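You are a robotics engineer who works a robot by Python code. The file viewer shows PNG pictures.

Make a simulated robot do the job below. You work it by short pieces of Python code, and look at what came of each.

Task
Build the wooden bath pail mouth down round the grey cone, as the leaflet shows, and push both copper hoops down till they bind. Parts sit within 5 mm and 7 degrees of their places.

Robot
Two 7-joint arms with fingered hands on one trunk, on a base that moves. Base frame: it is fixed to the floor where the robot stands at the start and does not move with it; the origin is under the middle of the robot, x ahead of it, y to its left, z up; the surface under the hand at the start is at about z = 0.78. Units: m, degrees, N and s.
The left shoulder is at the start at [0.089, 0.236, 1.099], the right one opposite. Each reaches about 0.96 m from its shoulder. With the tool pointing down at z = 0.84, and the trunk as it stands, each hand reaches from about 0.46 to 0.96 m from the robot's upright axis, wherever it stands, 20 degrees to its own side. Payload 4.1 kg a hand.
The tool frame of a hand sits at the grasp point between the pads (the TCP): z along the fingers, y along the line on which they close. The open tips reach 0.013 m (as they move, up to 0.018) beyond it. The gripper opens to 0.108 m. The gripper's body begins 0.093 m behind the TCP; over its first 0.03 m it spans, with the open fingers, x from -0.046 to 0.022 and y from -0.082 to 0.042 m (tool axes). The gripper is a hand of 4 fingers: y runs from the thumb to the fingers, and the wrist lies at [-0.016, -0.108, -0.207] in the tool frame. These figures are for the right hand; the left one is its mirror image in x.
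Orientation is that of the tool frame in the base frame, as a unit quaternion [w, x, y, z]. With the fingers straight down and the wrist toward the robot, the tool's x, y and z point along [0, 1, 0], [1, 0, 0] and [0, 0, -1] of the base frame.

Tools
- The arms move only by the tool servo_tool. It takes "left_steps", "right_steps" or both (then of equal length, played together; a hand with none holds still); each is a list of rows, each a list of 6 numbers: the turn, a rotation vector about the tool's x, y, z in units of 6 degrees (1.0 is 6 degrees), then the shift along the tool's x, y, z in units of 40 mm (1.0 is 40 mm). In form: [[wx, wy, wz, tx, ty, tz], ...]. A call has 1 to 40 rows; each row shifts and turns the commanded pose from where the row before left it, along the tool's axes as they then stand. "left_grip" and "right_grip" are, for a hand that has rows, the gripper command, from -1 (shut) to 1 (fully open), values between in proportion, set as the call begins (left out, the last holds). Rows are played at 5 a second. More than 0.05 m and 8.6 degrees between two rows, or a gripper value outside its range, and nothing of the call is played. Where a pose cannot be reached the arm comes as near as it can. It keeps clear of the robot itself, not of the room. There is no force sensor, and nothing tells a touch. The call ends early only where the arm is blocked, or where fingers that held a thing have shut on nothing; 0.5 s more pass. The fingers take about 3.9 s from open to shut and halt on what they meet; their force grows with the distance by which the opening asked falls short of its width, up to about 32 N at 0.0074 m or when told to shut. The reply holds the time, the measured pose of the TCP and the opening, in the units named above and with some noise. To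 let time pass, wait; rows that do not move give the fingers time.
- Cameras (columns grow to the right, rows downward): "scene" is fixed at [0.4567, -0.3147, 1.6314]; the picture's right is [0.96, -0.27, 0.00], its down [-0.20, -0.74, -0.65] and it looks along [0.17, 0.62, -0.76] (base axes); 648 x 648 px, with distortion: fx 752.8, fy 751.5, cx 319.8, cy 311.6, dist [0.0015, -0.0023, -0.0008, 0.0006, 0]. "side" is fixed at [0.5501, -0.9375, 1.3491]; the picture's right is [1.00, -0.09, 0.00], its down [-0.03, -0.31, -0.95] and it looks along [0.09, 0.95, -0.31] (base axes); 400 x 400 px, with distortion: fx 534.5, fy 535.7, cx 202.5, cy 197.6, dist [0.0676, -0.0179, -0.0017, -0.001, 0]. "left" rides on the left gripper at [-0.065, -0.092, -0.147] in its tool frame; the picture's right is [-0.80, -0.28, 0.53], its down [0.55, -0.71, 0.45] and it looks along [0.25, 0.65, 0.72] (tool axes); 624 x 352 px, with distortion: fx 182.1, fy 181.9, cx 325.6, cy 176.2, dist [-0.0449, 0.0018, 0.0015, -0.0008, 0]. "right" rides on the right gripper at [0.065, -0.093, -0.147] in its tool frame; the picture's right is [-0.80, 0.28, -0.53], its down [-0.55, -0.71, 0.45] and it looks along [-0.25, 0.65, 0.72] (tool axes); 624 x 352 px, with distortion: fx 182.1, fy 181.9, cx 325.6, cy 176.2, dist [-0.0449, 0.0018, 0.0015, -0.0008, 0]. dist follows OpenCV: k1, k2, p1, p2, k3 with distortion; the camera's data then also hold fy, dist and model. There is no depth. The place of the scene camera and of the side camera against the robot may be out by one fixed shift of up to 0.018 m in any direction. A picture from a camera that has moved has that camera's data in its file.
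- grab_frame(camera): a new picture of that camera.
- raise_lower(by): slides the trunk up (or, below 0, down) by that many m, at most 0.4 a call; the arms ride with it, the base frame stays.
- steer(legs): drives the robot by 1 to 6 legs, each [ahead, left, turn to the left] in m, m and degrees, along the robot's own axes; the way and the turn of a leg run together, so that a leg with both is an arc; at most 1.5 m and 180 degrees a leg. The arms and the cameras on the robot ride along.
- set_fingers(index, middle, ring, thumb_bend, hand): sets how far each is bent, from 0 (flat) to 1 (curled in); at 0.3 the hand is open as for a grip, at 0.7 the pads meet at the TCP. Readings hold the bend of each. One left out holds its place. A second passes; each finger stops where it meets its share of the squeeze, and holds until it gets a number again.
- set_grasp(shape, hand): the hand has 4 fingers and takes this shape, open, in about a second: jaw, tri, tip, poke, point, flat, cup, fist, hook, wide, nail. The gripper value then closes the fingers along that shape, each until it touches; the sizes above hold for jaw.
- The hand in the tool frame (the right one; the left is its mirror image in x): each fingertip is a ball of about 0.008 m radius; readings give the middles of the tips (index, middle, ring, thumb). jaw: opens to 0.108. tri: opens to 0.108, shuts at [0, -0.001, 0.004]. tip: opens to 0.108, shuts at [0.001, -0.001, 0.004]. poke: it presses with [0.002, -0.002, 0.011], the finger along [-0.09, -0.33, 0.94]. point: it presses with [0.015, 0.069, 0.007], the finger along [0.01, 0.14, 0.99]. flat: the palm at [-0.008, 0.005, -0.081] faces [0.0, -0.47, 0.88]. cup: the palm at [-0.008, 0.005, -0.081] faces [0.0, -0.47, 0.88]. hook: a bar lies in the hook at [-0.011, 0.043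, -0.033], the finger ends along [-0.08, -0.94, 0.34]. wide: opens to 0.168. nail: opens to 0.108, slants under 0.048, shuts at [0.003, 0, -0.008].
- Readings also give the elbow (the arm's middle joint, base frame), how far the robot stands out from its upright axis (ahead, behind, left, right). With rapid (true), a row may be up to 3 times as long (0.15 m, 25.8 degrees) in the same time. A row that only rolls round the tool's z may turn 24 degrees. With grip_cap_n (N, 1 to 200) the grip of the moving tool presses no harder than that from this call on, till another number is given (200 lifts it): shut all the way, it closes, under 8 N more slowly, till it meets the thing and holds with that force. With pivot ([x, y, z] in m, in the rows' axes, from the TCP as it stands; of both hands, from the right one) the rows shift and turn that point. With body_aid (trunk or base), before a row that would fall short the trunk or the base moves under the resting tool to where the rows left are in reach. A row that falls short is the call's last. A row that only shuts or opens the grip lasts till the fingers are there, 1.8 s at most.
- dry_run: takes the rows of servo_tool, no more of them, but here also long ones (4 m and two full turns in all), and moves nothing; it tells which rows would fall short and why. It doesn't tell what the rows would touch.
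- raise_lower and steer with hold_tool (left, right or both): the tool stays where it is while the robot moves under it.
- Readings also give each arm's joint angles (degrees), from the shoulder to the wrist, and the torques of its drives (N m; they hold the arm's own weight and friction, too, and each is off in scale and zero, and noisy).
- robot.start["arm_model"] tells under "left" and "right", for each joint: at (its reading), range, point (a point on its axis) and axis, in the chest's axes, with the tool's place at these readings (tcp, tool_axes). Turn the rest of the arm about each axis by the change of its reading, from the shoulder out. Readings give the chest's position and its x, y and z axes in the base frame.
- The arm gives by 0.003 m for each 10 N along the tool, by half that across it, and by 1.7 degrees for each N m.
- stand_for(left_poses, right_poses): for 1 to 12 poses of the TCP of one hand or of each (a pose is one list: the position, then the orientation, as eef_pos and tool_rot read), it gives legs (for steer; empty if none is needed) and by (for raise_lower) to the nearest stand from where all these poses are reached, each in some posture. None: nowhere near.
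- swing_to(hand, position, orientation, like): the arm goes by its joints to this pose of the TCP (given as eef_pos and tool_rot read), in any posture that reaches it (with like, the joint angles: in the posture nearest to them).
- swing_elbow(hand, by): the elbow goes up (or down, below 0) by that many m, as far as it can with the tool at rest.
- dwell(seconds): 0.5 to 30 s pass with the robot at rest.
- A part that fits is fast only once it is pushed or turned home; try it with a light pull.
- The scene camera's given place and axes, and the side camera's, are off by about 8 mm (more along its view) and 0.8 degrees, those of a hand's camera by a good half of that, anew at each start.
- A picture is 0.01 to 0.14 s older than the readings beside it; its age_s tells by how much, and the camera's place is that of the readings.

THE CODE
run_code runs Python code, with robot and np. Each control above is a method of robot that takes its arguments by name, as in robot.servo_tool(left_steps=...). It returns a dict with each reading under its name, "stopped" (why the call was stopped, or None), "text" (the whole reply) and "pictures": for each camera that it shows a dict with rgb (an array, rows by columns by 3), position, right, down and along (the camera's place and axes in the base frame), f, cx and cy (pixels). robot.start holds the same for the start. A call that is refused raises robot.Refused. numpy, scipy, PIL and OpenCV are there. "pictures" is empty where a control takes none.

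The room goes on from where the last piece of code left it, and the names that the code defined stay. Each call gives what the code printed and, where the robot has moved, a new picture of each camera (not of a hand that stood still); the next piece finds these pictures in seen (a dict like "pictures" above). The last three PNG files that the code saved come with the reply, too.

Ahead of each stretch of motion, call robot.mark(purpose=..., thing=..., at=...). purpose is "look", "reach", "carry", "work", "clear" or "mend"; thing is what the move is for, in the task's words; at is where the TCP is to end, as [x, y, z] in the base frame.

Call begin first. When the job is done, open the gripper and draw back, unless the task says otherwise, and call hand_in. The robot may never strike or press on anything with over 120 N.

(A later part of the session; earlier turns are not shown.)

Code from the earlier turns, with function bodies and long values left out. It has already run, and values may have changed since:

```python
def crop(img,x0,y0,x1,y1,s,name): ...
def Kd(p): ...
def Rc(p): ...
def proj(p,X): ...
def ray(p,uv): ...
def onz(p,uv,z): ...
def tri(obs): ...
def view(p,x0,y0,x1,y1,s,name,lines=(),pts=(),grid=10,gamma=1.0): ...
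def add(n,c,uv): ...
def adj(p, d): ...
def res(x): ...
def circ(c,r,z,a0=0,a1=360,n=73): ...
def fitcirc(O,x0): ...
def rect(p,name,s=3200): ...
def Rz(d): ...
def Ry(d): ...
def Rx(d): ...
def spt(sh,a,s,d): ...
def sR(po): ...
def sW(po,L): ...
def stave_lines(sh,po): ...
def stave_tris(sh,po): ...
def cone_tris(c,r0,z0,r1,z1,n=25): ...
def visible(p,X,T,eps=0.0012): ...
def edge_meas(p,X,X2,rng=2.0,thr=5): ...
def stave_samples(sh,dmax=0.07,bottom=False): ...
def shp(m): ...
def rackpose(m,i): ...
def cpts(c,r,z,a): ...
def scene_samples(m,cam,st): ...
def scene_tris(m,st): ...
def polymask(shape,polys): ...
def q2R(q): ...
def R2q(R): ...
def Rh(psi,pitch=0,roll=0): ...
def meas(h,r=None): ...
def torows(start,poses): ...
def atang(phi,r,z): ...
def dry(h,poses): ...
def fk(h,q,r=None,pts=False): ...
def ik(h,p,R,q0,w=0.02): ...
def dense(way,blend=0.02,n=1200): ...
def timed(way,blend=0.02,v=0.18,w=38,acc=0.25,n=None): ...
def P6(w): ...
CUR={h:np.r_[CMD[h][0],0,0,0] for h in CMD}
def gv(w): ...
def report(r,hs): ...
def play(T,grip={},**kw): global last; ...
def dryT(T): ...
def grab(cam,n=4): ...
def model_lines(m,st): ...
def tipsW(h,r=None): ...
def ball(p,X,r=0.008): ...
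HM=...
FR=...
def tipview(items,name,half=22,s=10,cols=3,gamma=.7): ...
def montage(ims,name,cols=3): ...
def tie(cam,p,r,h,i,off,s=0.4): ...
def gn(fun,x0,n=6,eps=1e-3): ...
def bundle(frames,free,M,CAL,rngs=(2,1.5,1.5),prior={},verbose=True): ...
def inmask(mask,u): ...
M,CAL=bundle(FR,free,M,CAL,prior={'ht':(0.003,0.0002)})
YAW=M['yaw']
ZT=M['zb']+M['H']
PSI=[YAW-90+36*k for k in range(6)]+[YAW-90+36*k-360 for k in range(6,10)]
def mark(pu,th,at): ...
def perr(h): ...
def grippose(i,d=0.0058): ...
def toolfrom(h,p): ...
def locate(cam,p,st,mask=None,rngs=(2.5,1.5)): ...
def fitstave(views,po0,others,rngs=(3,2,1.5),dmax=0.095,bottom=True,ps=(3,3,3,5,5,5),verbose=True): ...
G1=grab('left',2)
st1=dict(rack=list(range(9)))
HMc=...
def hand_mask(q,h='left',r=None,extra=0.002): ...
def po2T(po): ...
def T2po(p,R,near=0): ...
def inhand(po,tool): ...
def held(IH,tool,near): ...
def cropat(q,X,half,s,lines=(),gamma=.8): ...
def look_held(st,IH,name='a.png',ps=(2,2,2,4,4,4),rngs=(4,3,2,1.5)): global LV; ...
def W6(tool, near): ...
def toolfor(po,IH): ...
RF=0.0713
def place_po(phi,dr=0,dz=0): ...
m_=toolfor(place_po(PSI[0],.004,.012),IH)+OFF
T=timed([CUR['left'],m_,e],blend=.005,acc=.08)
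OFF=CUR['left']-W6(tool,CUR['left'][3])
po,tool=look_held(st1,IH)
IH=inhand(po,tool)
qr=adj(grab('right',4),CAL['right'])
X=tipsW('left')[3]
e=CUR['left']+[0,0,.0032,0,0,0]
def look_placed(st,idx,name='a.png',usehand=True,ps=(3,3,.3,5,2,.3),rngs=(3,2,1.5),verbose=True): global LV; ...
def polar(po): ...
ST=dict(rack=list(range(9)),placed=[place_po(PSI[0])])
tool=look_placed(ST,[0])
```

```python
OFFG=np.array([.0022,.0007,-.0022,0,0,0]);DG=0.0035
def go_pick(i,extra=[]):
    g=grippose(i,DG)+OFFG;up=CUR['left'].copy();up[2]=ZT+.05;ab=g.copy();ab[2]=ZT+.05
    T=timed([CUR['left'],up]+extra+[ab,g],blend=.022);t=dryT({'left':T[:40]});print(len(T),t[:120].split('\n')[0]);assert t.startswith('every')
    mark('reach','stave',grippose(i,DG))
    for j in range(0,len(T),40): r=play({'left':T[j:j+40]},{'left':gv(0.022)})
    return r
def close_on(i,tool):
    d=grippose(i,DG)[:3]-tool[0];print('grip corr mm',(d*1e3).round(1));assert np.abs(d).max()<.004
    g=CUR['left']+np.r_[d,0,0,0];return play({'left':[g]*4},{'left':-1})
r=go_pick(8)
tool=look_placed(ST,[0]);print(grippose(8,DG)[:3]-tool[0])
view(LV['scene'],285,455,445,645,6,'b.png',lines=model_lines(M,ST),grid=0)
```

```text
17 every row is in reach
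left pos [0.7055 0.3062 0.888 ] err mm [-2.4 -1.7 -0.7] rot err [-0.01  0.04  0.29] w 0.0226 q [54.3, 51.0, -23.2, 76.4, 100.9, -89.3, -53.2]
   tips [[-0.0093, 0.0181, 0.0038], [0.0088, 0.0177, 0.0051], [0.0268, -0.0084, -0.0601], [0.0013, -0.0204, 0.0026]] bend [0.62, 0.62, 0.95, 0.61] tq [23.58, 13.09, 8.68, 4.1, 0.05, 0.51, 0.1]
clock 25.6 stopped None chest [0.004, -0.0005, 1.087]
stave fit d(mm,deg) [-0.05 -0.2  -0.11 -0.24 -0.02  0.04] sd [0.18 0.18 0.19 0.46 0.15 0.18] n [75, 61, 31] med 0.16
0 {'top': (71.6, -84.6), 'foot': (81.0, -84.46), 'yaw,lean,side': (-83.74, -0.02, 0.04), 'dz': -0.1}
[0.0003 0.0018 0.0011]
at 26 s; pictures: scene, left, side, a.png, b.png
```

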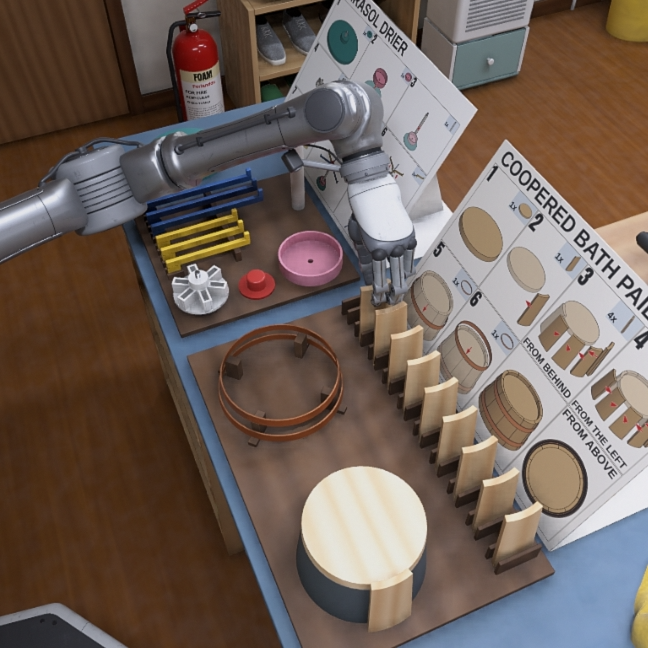

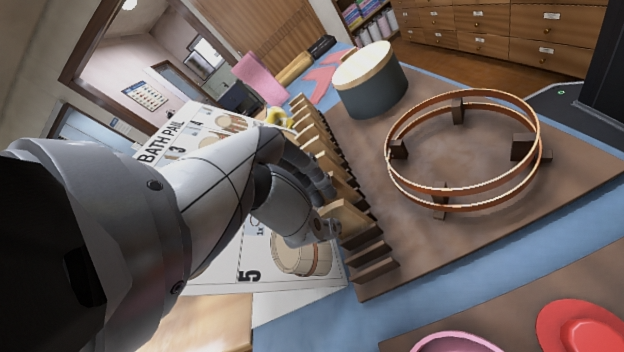

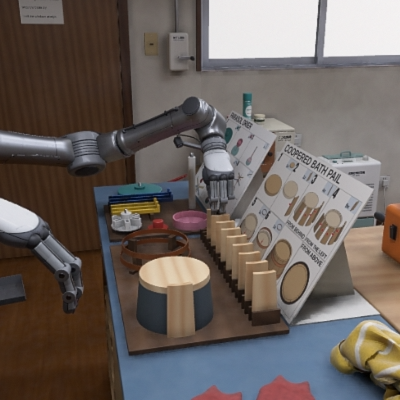

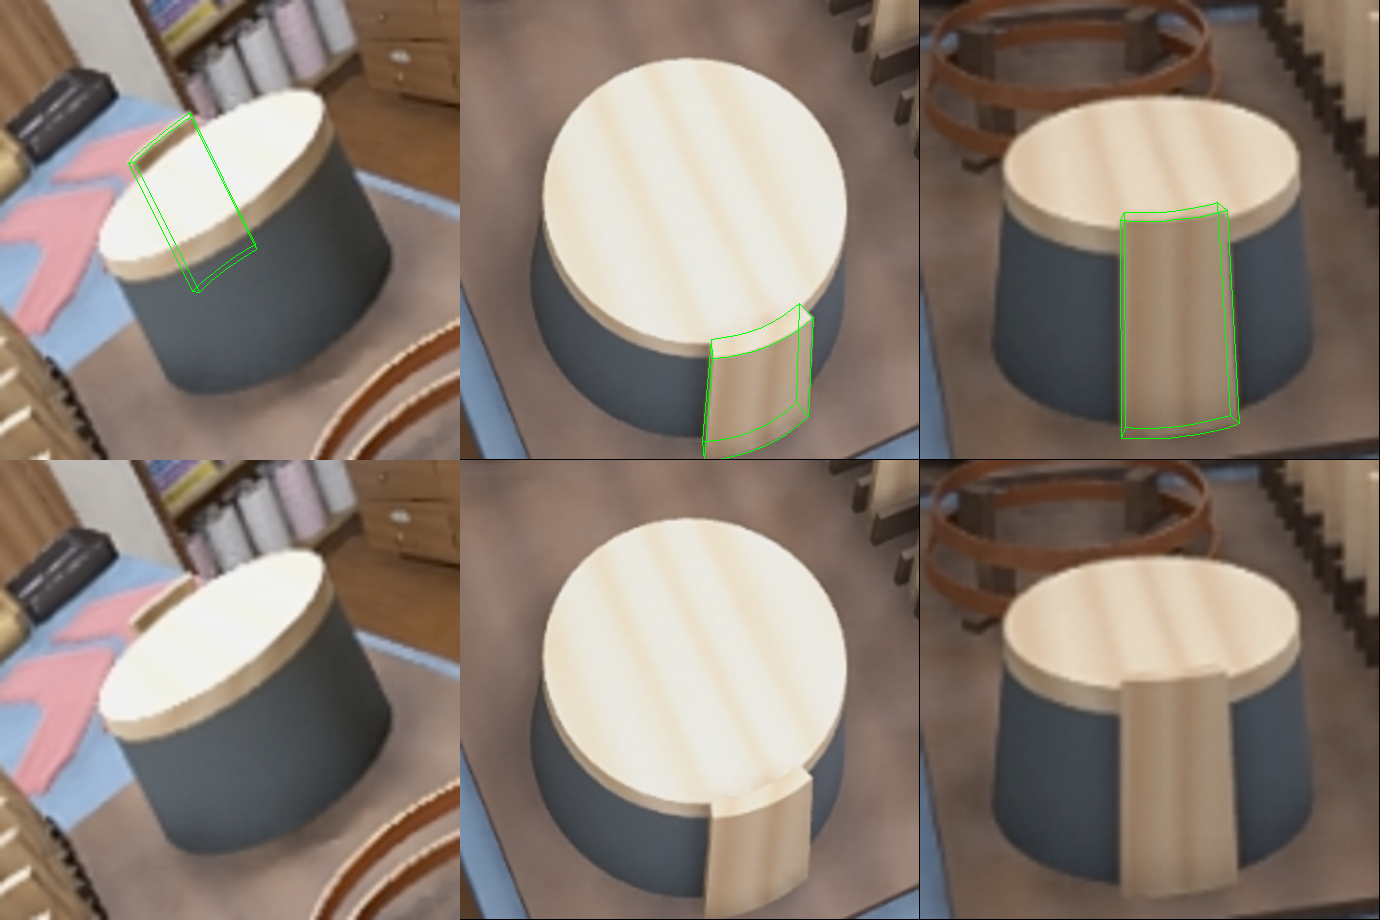

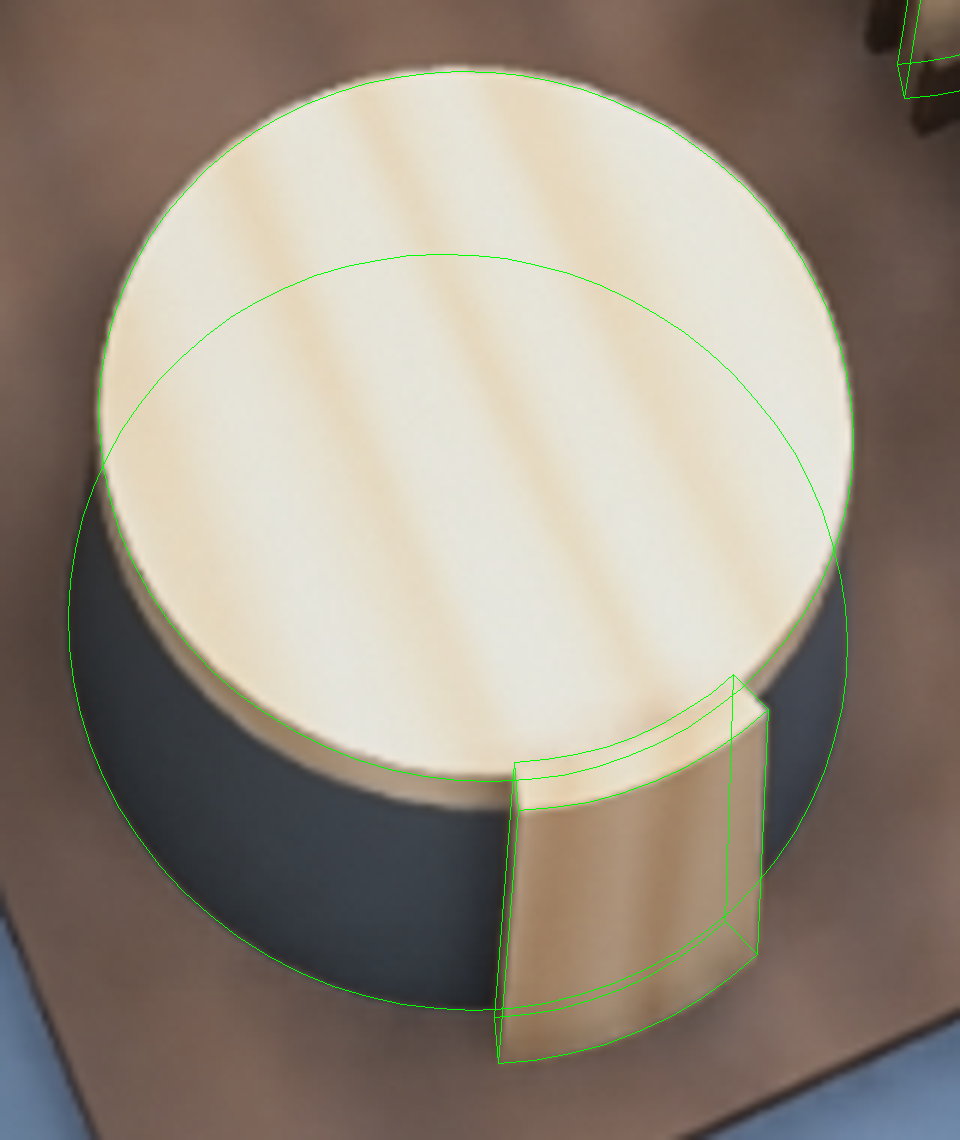

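```python
_ss=scene_samples
def scene_samples(m,cam,st):
    A,B,tag=_ss(m,cam,st);d=np.r_[st.get('disc',(0,0)),0];k=(tag=='disc')|(tag=='cone1');A[k]+=d;B[k]+=d;return A,B,tag
def fitdisc(st,V):
    an=np.arange(0,360,3.);x=np.array(st.get('disc',(0,0)))*1e3;T=scene_tris(M,st)
    cc=lambda x:(M['cx']+x[0]*1e-3,M['cy']+x[1]*1e-3)
    for rng in(2,1.5):
        me=[]
        for q,mk in V:
            A=cpts(cc(x),M['rd'],M['zd'],an);u,n,ok,g=edge_meas(q,A,cpts(cc(x),M['rd'],M['zd'],an+.1),rng);ok&=visible(q,A,T)&inmask(mk,u);me.append((u[ok],n[ok],ok))
        def fun(x):
            A=cpts(cc(x),M['rd'],M['zd'],an);e=np.concatenate([((proj(q,A[ok])-u)*n).sum(1)/.3 for (q,_),(u,n,ok) in zip(V,me)]);return e,np.ones(len(e),bool),np.ones(len(e))*.5
        x,sd=gn(fun,x)
    st['disc']=x*1e-3;print('disc offset mm',x.round(2),sd.round(2))
fitdisc(ST,[(LV['scene'],hand_mask(LV['scene'])),(LV['side'],hand_mask(LV['side']))])
FR.append(dict(cam='left',p=LV['G'],st=dict(rack=list(ST['rack']),placed=list(ST['placed']),disc=ST['disc']),mask=HM['left']))
ql,E=locate('left',LV['G'],ST,HM['left']);tool=toolfrom('left',adj(LV['G'],E*1e-3))
r=close_on(8,tool);ST['rack'].remove(8)
IH=inhand(rackpose(M,8),P6(grippose(8,DG)))
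po,tool=look_held(ST,IH);IH=inhand(po,tool);print(IH[0])
```

```text
disc offset mm [0.29 0.96] [0.09 0.1 ]
grip corr mm [0.3 1.8 1.2]
left pos [0.7058 0.3086 0.8905] err mm [-2.3 -1.1  0.6] rot err [-0.01  0.04  0.29] w 0.0039 q [54.6, 51.0, -23.2, 75.7, 101.1, -89.6, -53.6]
   tips [[-0.0093, 0.0075, 0.0036], [0.0096, 0.007, 0.0033], [0.0276, -0.0083, -0.0613], [0.0008, -0.0117, 0.0027]] bend [0.7, 0.7, 0.96, 0.67] tq [23.41, 13.01, 8.48, 3.8, -0.23, 0.36, 0.03]
clock 26.9 stopped None chest [0.0041, -0.0006, 1.087]
stave fit d(mm,deg) [-0.92  1.52 -1.02 -0.91 -1.88  0.15] sd [0.26 0.38 0.41 0.92 0.47 0.32] n [42, 32, 16] med 0.19
E [ 0.4  2.2  0.3  0.6 -0.5  0.4] tool-reading mm [ 0.7 -0.4  1.1] stave [  0.7062   0.3093   0.8907 -82.9413  -2.1524  -0.0073]
[-0.0001 -0.0012  0.0007]
at 27 s; pictures: scene, left, side, a.png
```

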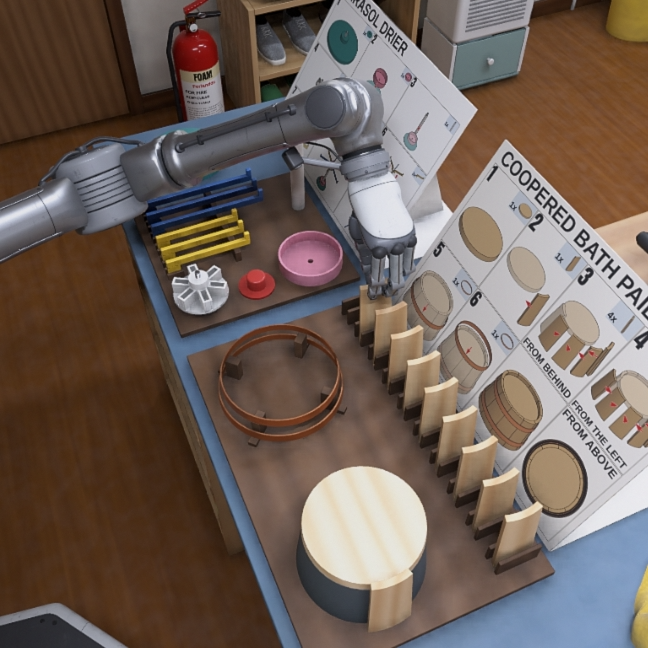

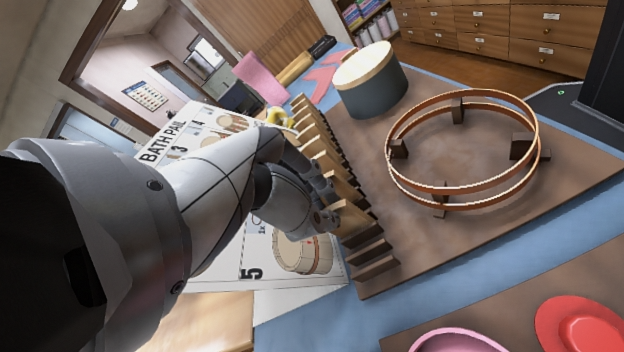

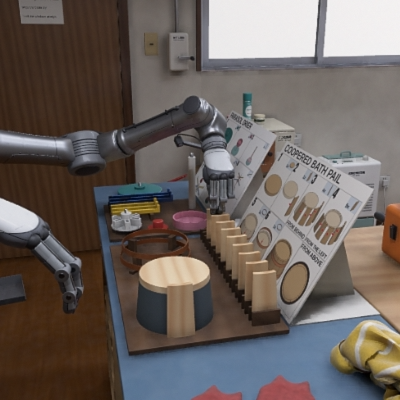

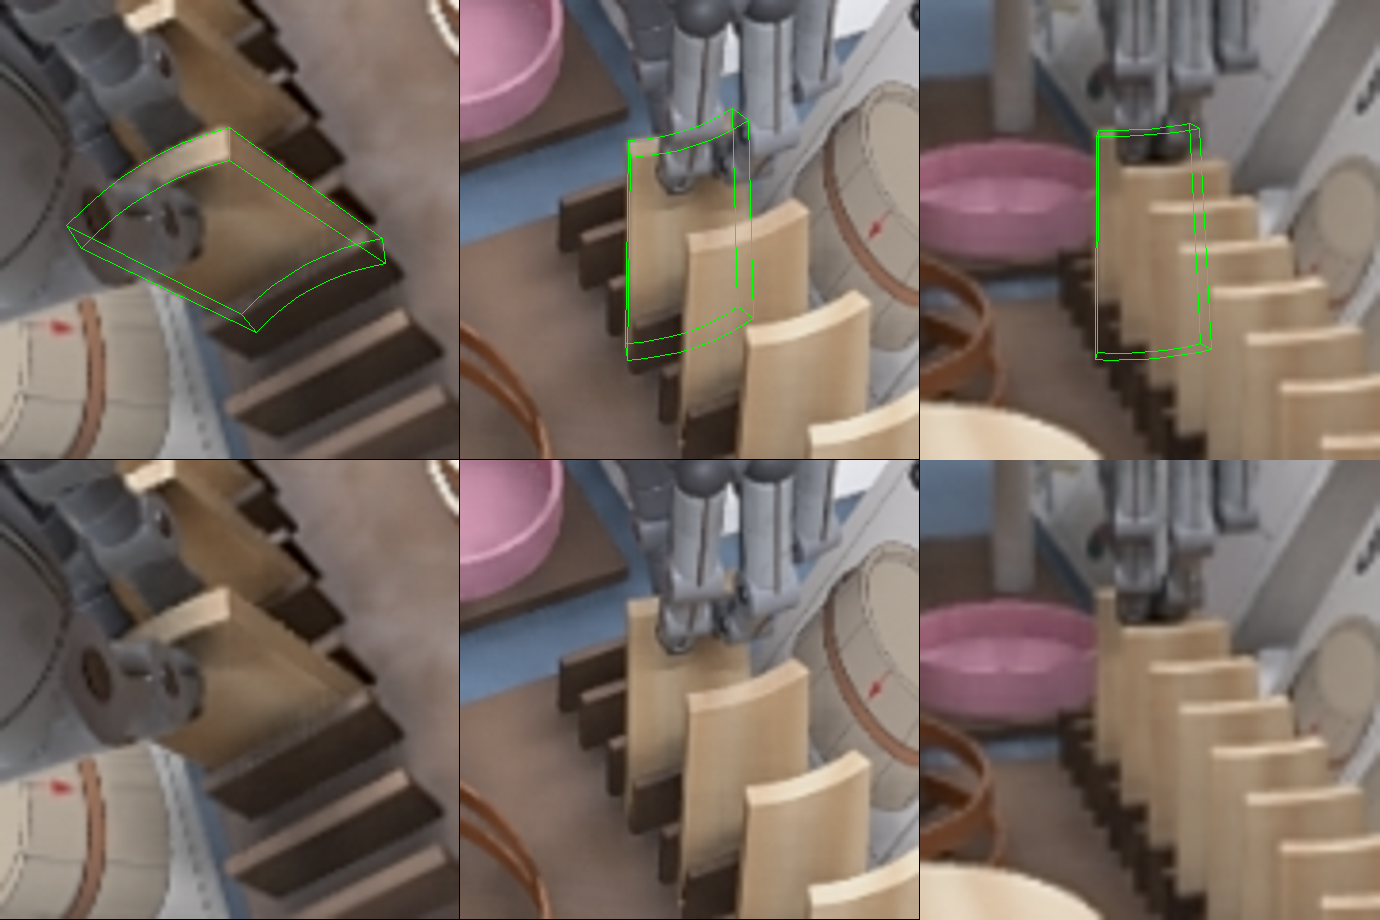

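```python
PH0=-84.3
PHI=[PH0+36*k for k in range(6)]+[PH0+36*k-360 for k in range(6,10)]
Gc=LV['G']
mark('carry','stave',atang(PHI[1],RF,ZT+.008))
r=play({'left':timed([CUR['left'],CUR['left']+[0,0,.014,0,0,0]],acc=.1)})
po,tool=look_held(ST,IH);IH=inhand(po,tool);print(IH[0])
ims=[view(p,305,180,360,235,8,'/tmp/t.jpg',grid=10,gamma=.7) for p in (G1,Gc,LV['G'])];montage(ims,'b.png')
```

```text
left pos [0.7061 0.3083 0.9067] err mm [-2.  -1.4  2.8] rot err [-0.01  0.04  0.29] w 0.0053 q [56.1, 52.1, -24.2, 75.8, 102.6, -89.6, -52.9]
   tips [[-0.0091, 0.0077, 0.0036], [0.0096, 0.007, 0.0033], [0.0272, -0.004, -0.0713], [0.0002, -0.0111, 0.0027]] bend [0.7, 0.7, 1.0, 0.66] tq [23.54, 12.43, 8.98, 3.45, -0.03, 0.36, 0.06]
clock 28.2 stopped None chest [0.004, -0.0006, 1.087]
stave fit d(mm,deg) [ 0.15  0.12  0.7   1.4   0.67 -0.14] sd [0.26 0.35 0.38 0.69 0.32 0.29] n [53, 37, 21] med 0.18
E [ 2.4  0.7 -0.7  0.1 -0.8  0.2] tool-reading mm [ 0.4  0.4 -0.9] stave [  0.7064   0.3099   0.9056 -81.5274  -1.5727  -0.0914]
[ 0.0001 -0.0012  0.    ]
at 28 s; pictures: scene, left, side, a.png, b.png
```

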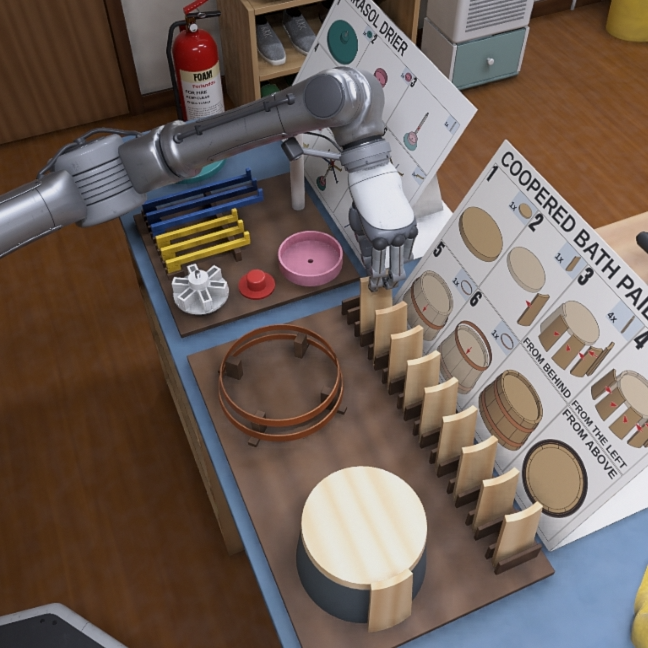

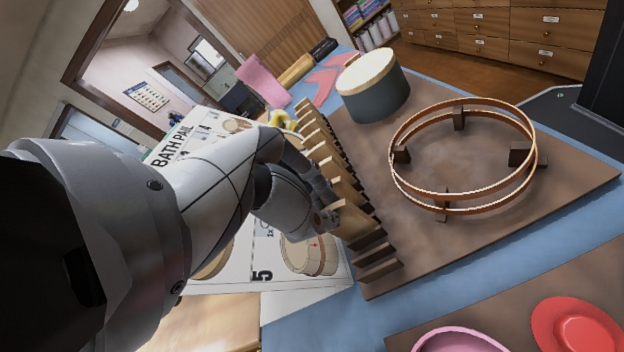

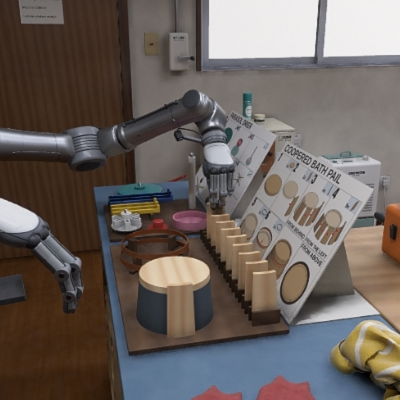

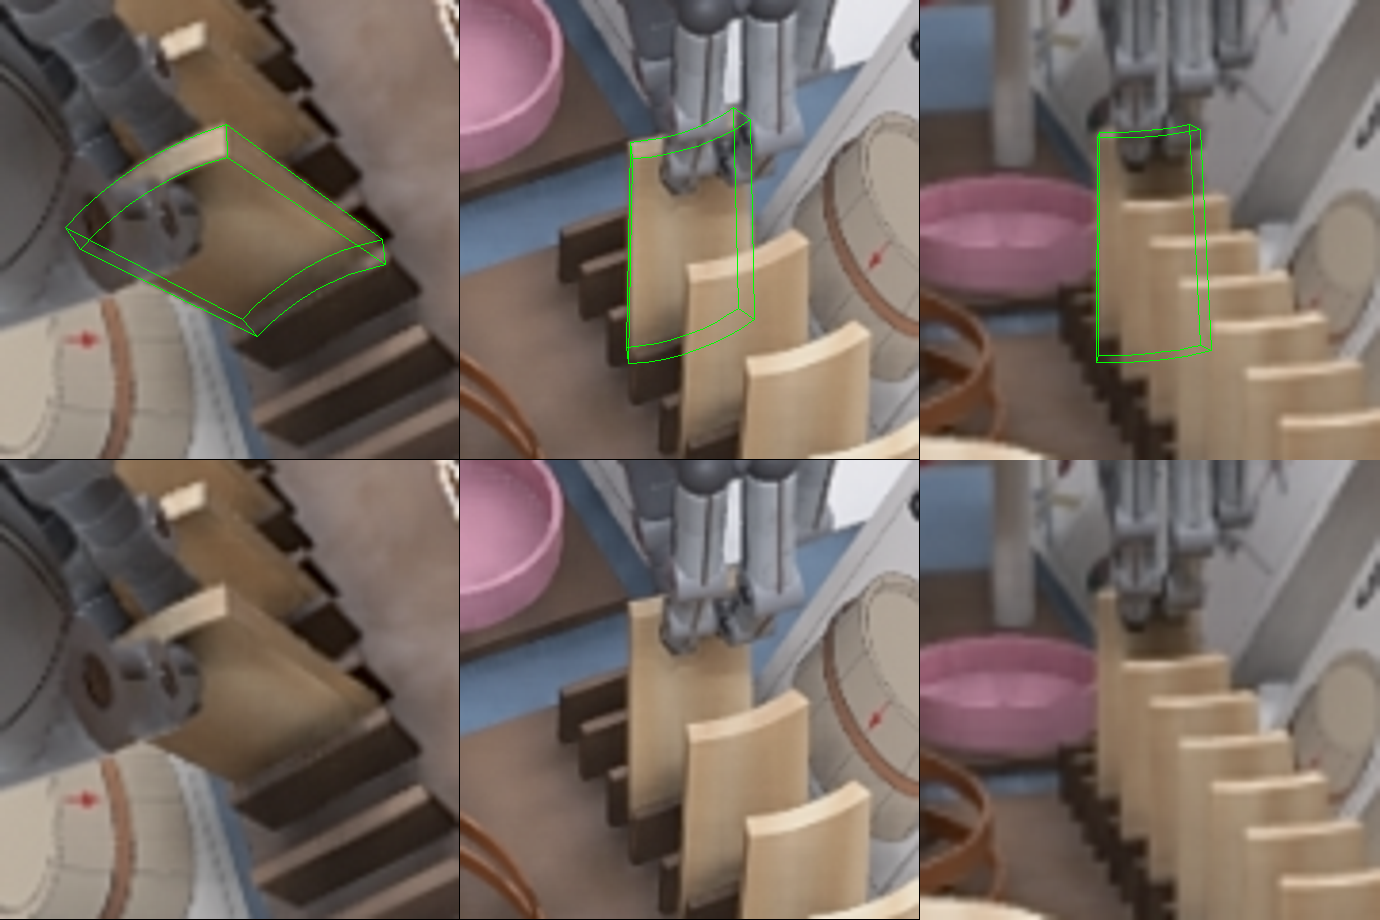

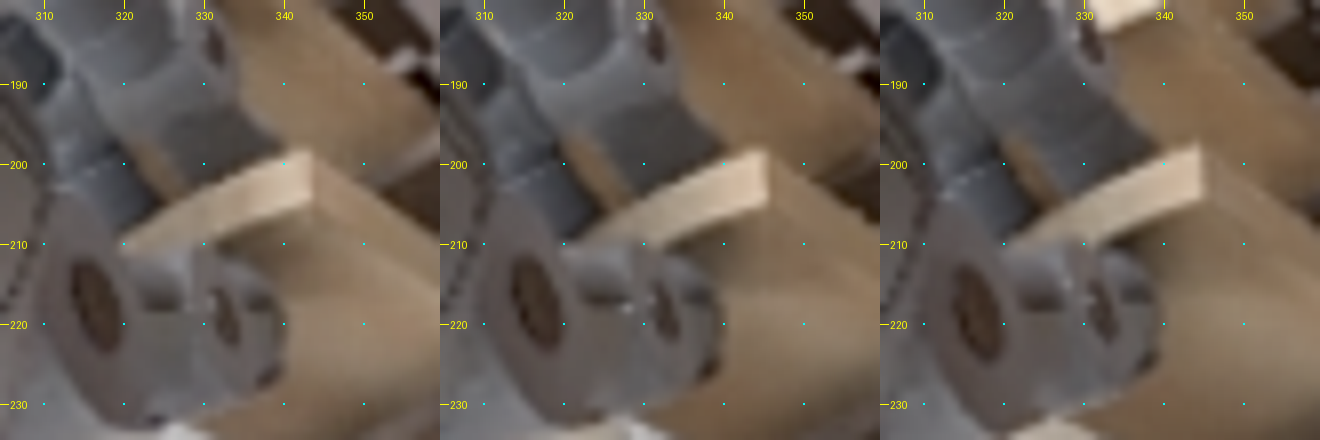

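```python
OFFP=np.array([.0012,.0006,-.002,-.1,0,.15])
def carry(k,IH,dr=.012,dz=.018,hi=.122,via=None):
    e=toolfor(place_po(PHI[k],dr,dz),IH)+OFFP
    top=toolfor(place_po(PHI[k],dr+.008,hi),IH)+OFFP
    u0=CUR['left'].copy();u0[2]=ZT+.045
    up=CUR['left'].copy();up[2]=top[2];up[:3]+=Rz(YAW)@[-.04,0,0]
    T=timed([CUR['left'],u0,up]+(via or [])+[top,e],blend=[.015]+[.03]*(2+len(via or [])));t=dryT({'left':T[:40]});print(len(T),t[:150].split('\n')[0]);assert t.startswith('every')
    mark('carry','stave',toolfor(place_po(PHI[k],0,.008),IH))
    for j in range(0,len(T),40): r=play({'left':T[j:j+40]})
    return r
r=carry(1,IH)
po,tool=look_held(ST,IH);IH=inhand(po,tool);print(IH[0],polar(po),PHI[1])
```

```text
20 every row is in reach
left pos [ 0.6429 -0.0733  0.9096] err mm [-3.  -0.7  2.4] rot err [-0.21  0.03  0.02] w 0.0044 q [64.9, 28.4, -51.4, 107.7, 51.3, -74.1, 33.3]
   tips [[-0.009, 0.0073, 0.0042], [0.0088, 0.0062, 0.0039], [0.0272, -0.004, -0.0713], [-0.0002, -0.012, 0.0031]] bend [0.7, 0.7, 1.0, 0.66] tq [23.77, 4.72, 9.8, 3.05, -1.31, 0.78, 0.05]
clock 33.4 stopped None chest [0.0029, -0.0024, 1.0874]
stave fit d(mm,deg) [-0.57  0.    0.48  1.08  3.79 -1.92] sd [0.24 0.22 0.28 0.42 0.16 0.36] n [24, 44, 45] med 0.13
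E [-0.7  0.6 -2.1  0.5 -0.3 -0.6] tool-reading mm [-0.2 -0.4  0.2] stave [  0.6413  -0.0727   0.9101 -47.2621   3.8205  -2.0748]
[-0.0004 -0.0016 -0.0005] {'top': (82.0, -49.88), 'foot': (84.9, -52.23), 'yaw,lean,side': (-47.26, 3.82, -2.07), 'dz': 19.0} -48.3
at 33 s; pictures: scene, left, side, a.png
```

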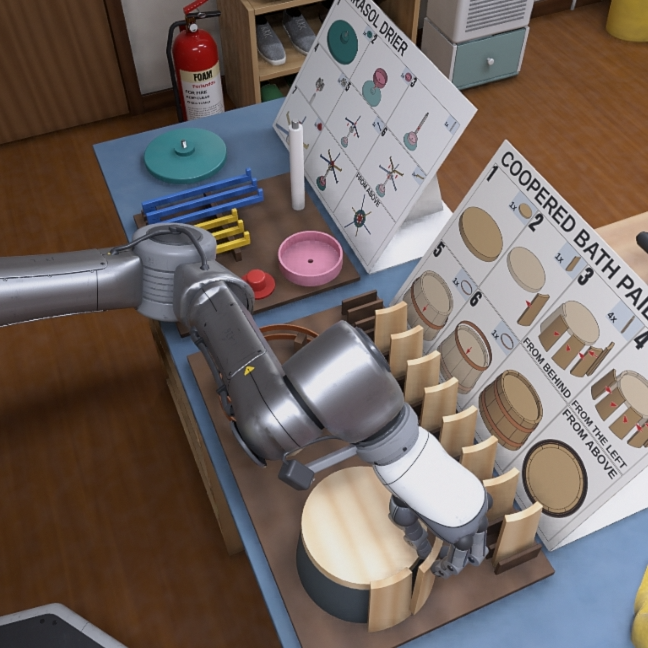

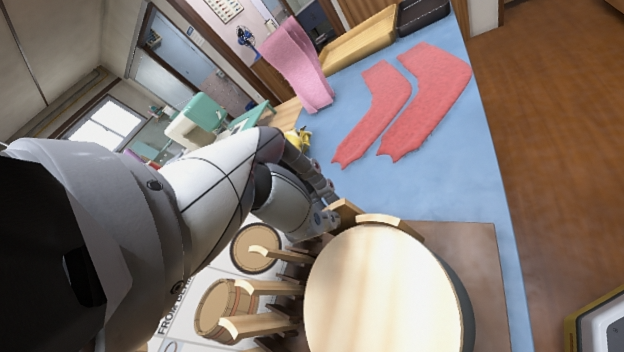

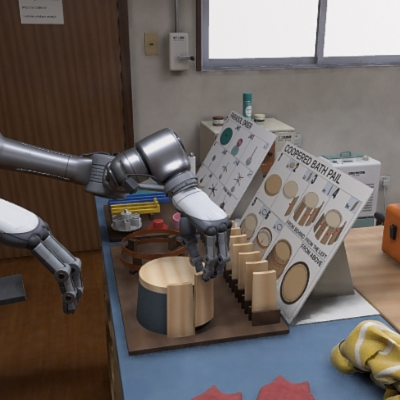

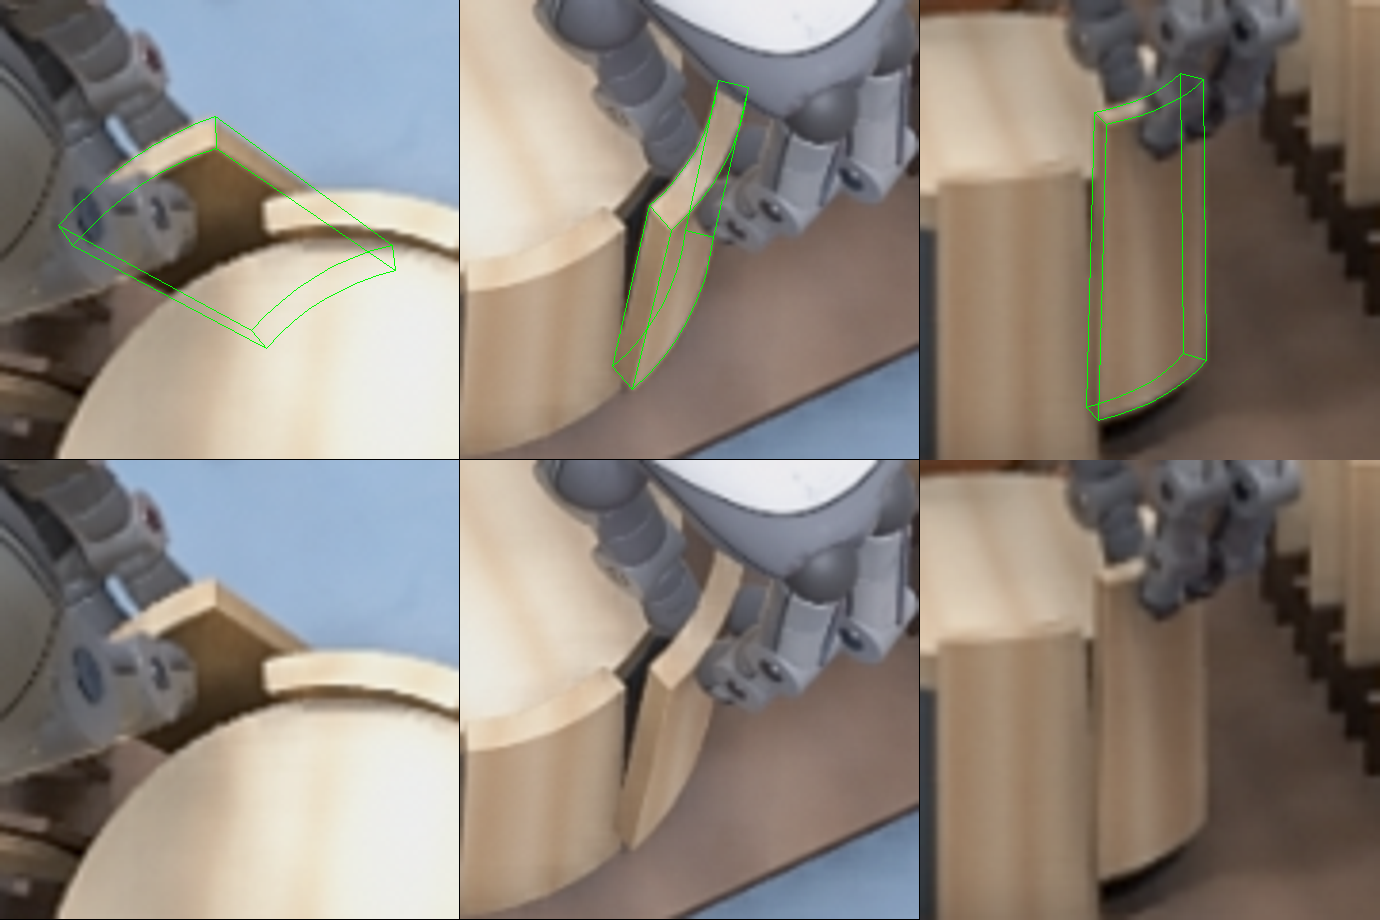

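```python
def refit_neigh(idx,po_held):
    V=[(LV['left'],HMc),(LV['scene'],hand_mask(LV['scene'])),(LV['side'],hand_mask(LV['side']))]
    for i in idx:
        o=dict(ST,placed=[p for j,p in enumerate(ST['placed']) if j!=i]+[po_held])
        ST['placed'][i]=fitstave(V,ST['placed'][i],scene_tris(M,o),ps=(3,3,.3,5,2,1));print(i,polar(ST['placed'][i]))
    fitdisc(ST,V[1:])
refit_neigh([0],po)
L=stave_lines(shp(M),ST['placed'][0])
c=sW(ST['placed'][0],np.array([0,0.02,-.045]))
montage([cropat(LV['left'],c,70,3.3,L),cropat(LV['scene'],c,50,4.6,L),cropat(LV['side'],c,40,5.75,L)],'a.png')
```

```text
stave fit d(mm,deg) [ 0.09  1.53 -0.08 -0.12 -0.79 -0.11] sd [0.18 0.12 0.18 0.37 0.13 0.22] n [43, 72, 54] med 0.21
0 {'top': (70.0, -84.41), 'foot': (80.8, -84.43), 'yaw,lean,side': (-83.86, -0.8, -0.07), 'dz': -0.2}
disc offset mm [0.31 1.1 ] [0.13 0.16]
at 33 s; pictures: a.png
```

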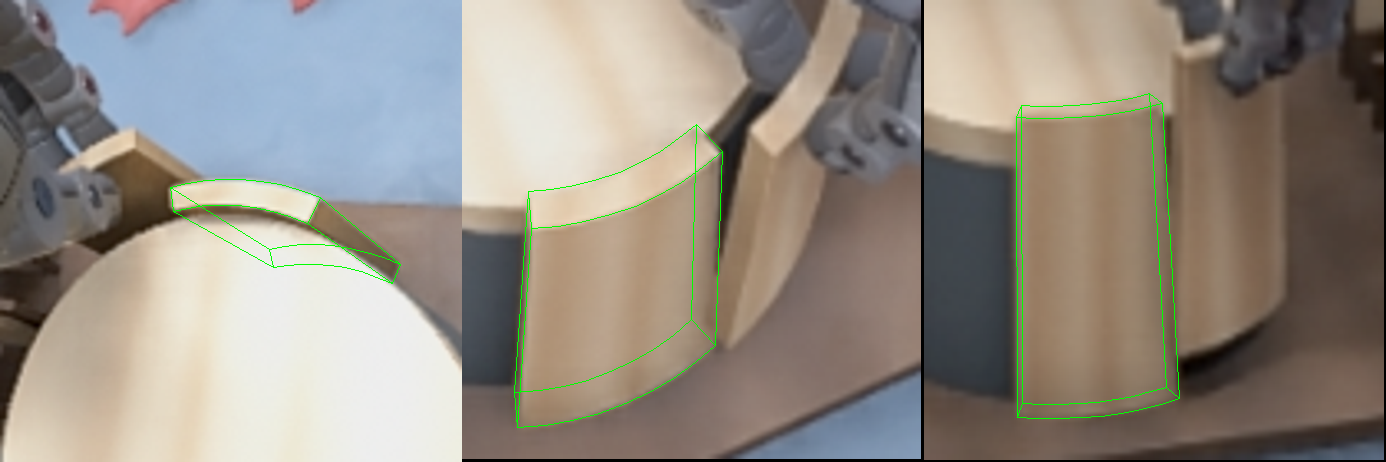

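```python
ZREL=M['zd']+0.0172
def goal(k,IH,dr=0,dphi=0,up=0):
    e=toolfor(place_po(PHI[k]+dphi,dr,0),IH);e[2]=ZREL+up;return e
def bring(k,IH,tool,dr=0,mid=None):
    OFF=CUR['left']-W6(tool,CUR['left'][3]);OFF[2]=CUR['left'][2]-(tool[0][2]+meas('left')[0][2])/2
    way=[CUR['left']]+([goal(k,IH,*mid)+OFF] if mid else [])+[goal(k,IH,dr)+OFF]
    return play({'left':timed(way,blend=.005,acc=.08)})
r=bring(1,IH,tool,dr=.002,mid=(.008,.5,.003))
po,tool=look_held(ST,IH);IH=inhand(po,tool);print(IH[0],polar(po),PHI[1]);refit_neigh([0],po)
```

```text
left pos [ 0.6383 -0.0639  0.8971] err mm [-3.5  0.8  0.1] rot err [ 0.27 -0.1  -0.11] w 0.0037 q [61.4, 30.0, -52.3, 111.3, 46.0, -71.0, 32.4]
   tips [[-0.0096, 0.0065, 0.0043], [0.009, 0.0069, 0.004], [0.0272, -0.004, -0.0713], [-0.0002, -0.012, 0.0031]] bend [0.7, 0.7, 1.0, 0.66] tq [22.93, 4.61, 9.87, 3.35, -1.22, 0.6, 0.12]
clock 35.1 stopped None chest [0.0029, -0.0024, 1.0874]
stave fit d(mm,deg) [-0.23 -0.32 -0.21 -0.02  1.01  1.63] sd [0.29 0.28 0.3  0.47 0.21 0.38] n [16, 30, 34] med 0.11
E [ 0.2  0.8 -1.6  0.6 -0.7 -0.7] tool-reading mm [ 0.7 -0.9  0.9] stave [  0.6374  -0.0641   0.8981 -48.4851   1.0969   1.945 ]
[-0.0008 -0.0015 -0.0003] {'top': (72.9, -47.86), 'foot': (80.5, -45.5), 'yaw,lean,side': (-48.49, 1.1, 1.95), 'dz': 7.0} -48.3
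stave fit d(mm,deg) [ 0.1  -1.28 -0.08 -0.05  0.77  0.01] sd [0.19 0.12 0.16 0.37 0.13 0.19] n [43, 75, 60] med 0.19
0 {'top': (71.3, -84.44), 'foot': (80.8, -84.46), 'yaw,lean,side': (-83.92, -0.04, -0.06), 'dz': -0.3}
disc offset mm [0.3  1.12] [0.13 0.16]
at 35 s; pictures: scene, left, side, a.png
```

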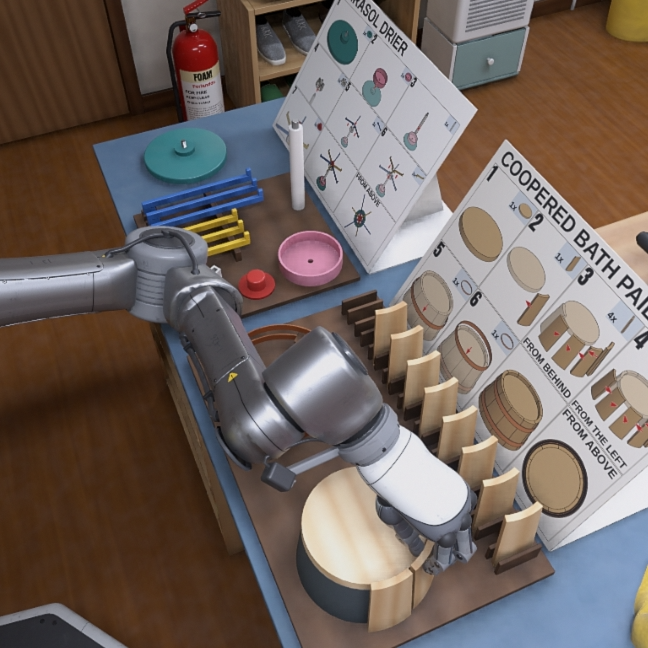

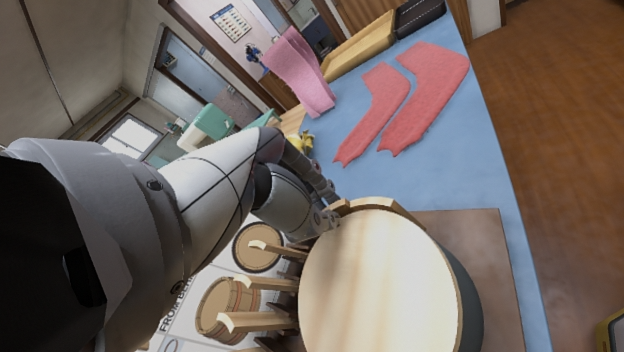

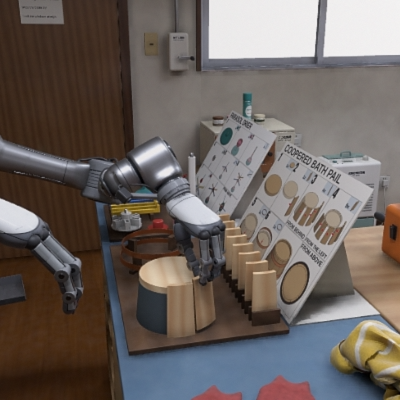

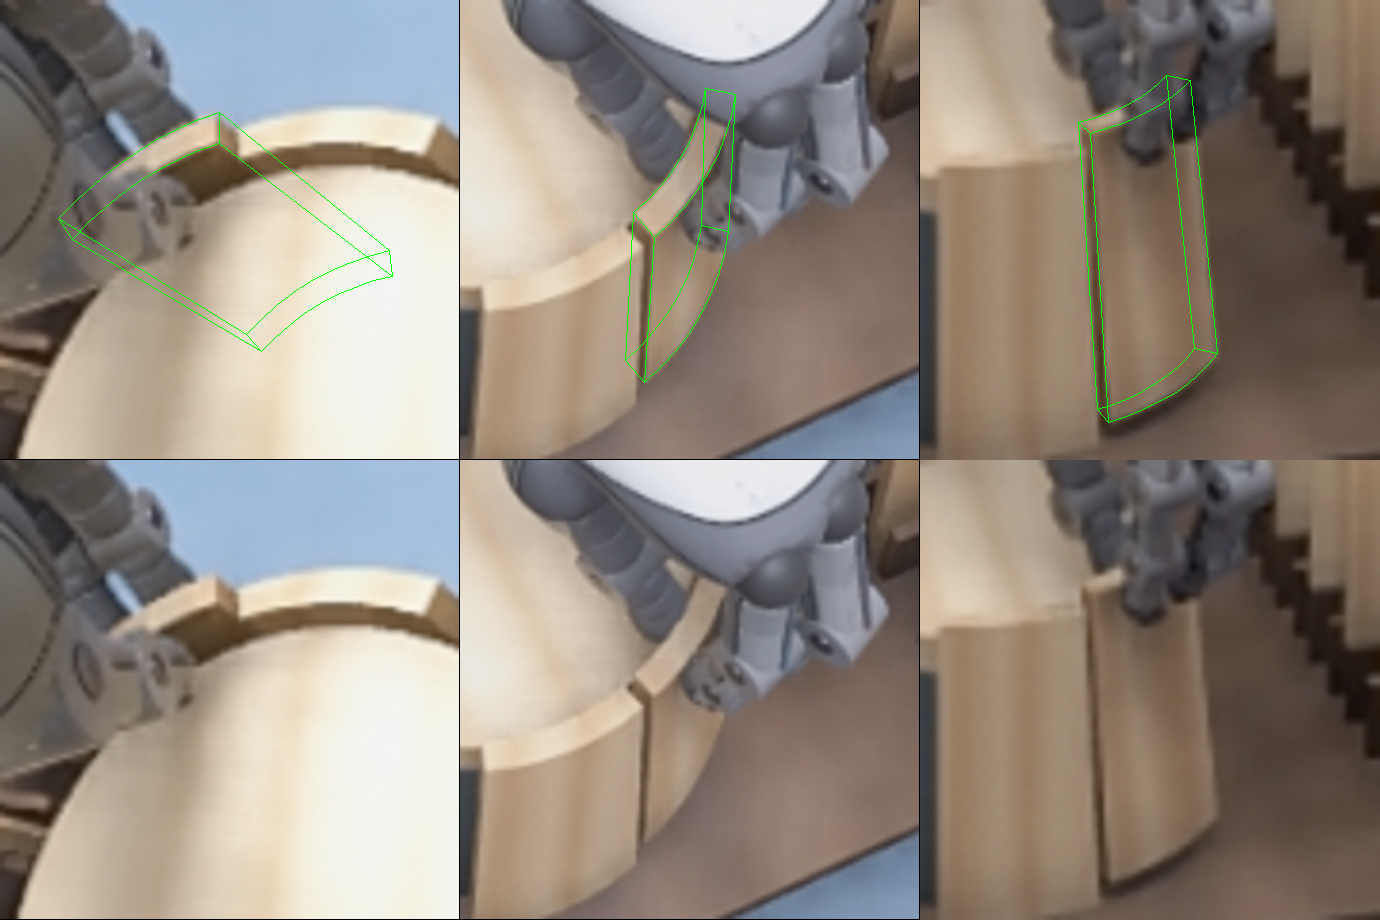

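```python
PH0=-84.45
PHI=[PH0+36*k for k in range(6)]+[PH0+36*k-360 for k in range(6,10)]
r=bring(1,IH,tool)
po,tool=look_held(ST,IH);IH=inhand(po,tool);print(IH[0],polar(po),PHI[1]);refit_neigh([0],po)
```

```text
left pos [ 0.6382 -0.0638  0.8994] err mm [-2.   0.2  0.5] rot err [ 0.38  0.29 -0.1 ] w 0.0035 q [60.6, 30.3, -51.2, 111.7, 46.8, -70.0, 32.7]
   tips [[-0.0096, 0.0065, 0.0043], [0.009, 0.0069, 0.004], [0.0272, -0.004, -0.0713], [-0.0002, -0.012, 0.0031]] bend [0.7, 0.7, 1.0, 0.66] tq [22.91, 4.63, 9.88, 3.41, -1.23, 0.76, 0.05]
clock 36.4 stopped None chest [0.0029, -0.0024, 1.0874]
stave fit d(mm,deg) [-0.98  0.03  0.57 -1.58 -0.33 -0.89] sd [0.33 0.38 0.36 0.51 0.27 0.43] n [15, 31, 37] med 0.19
E [-0.2  0.5 -0.2  0.3 -0.2 -0.3] tool-reading mm [-0.1 -0.5  0.1] stave [  0.6356  -0.0636   0.9001 -50.082   -0.2     -0.8405]
[-0.0015 -0.002  -0.001 ] {'top': (71.3, -48.71), 'foot': (81.1, -49.91), 'yaw,lean,side': (-50.08, -0.2, -0.84), 'dz': 9.0} -48.45
stave fit d(mm,deg) [ 0.38  0.4  -0.34 -1.8  -0.15  0.09] sd [0.22 0.14 0.17 0.42 0.16 0.24] n [42, 65, 60] med 0.33
0 {'top': (71.0, -84.1), 'foot': (80.7, -84.26), 'yaw,lean,side': (-85.72, -0.18, 0.03), 'dz': -0.6}
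disc offset mm [0.35 1.04] [0.12 0.15]
at 36 s; pictures: scene, side, a.png
```

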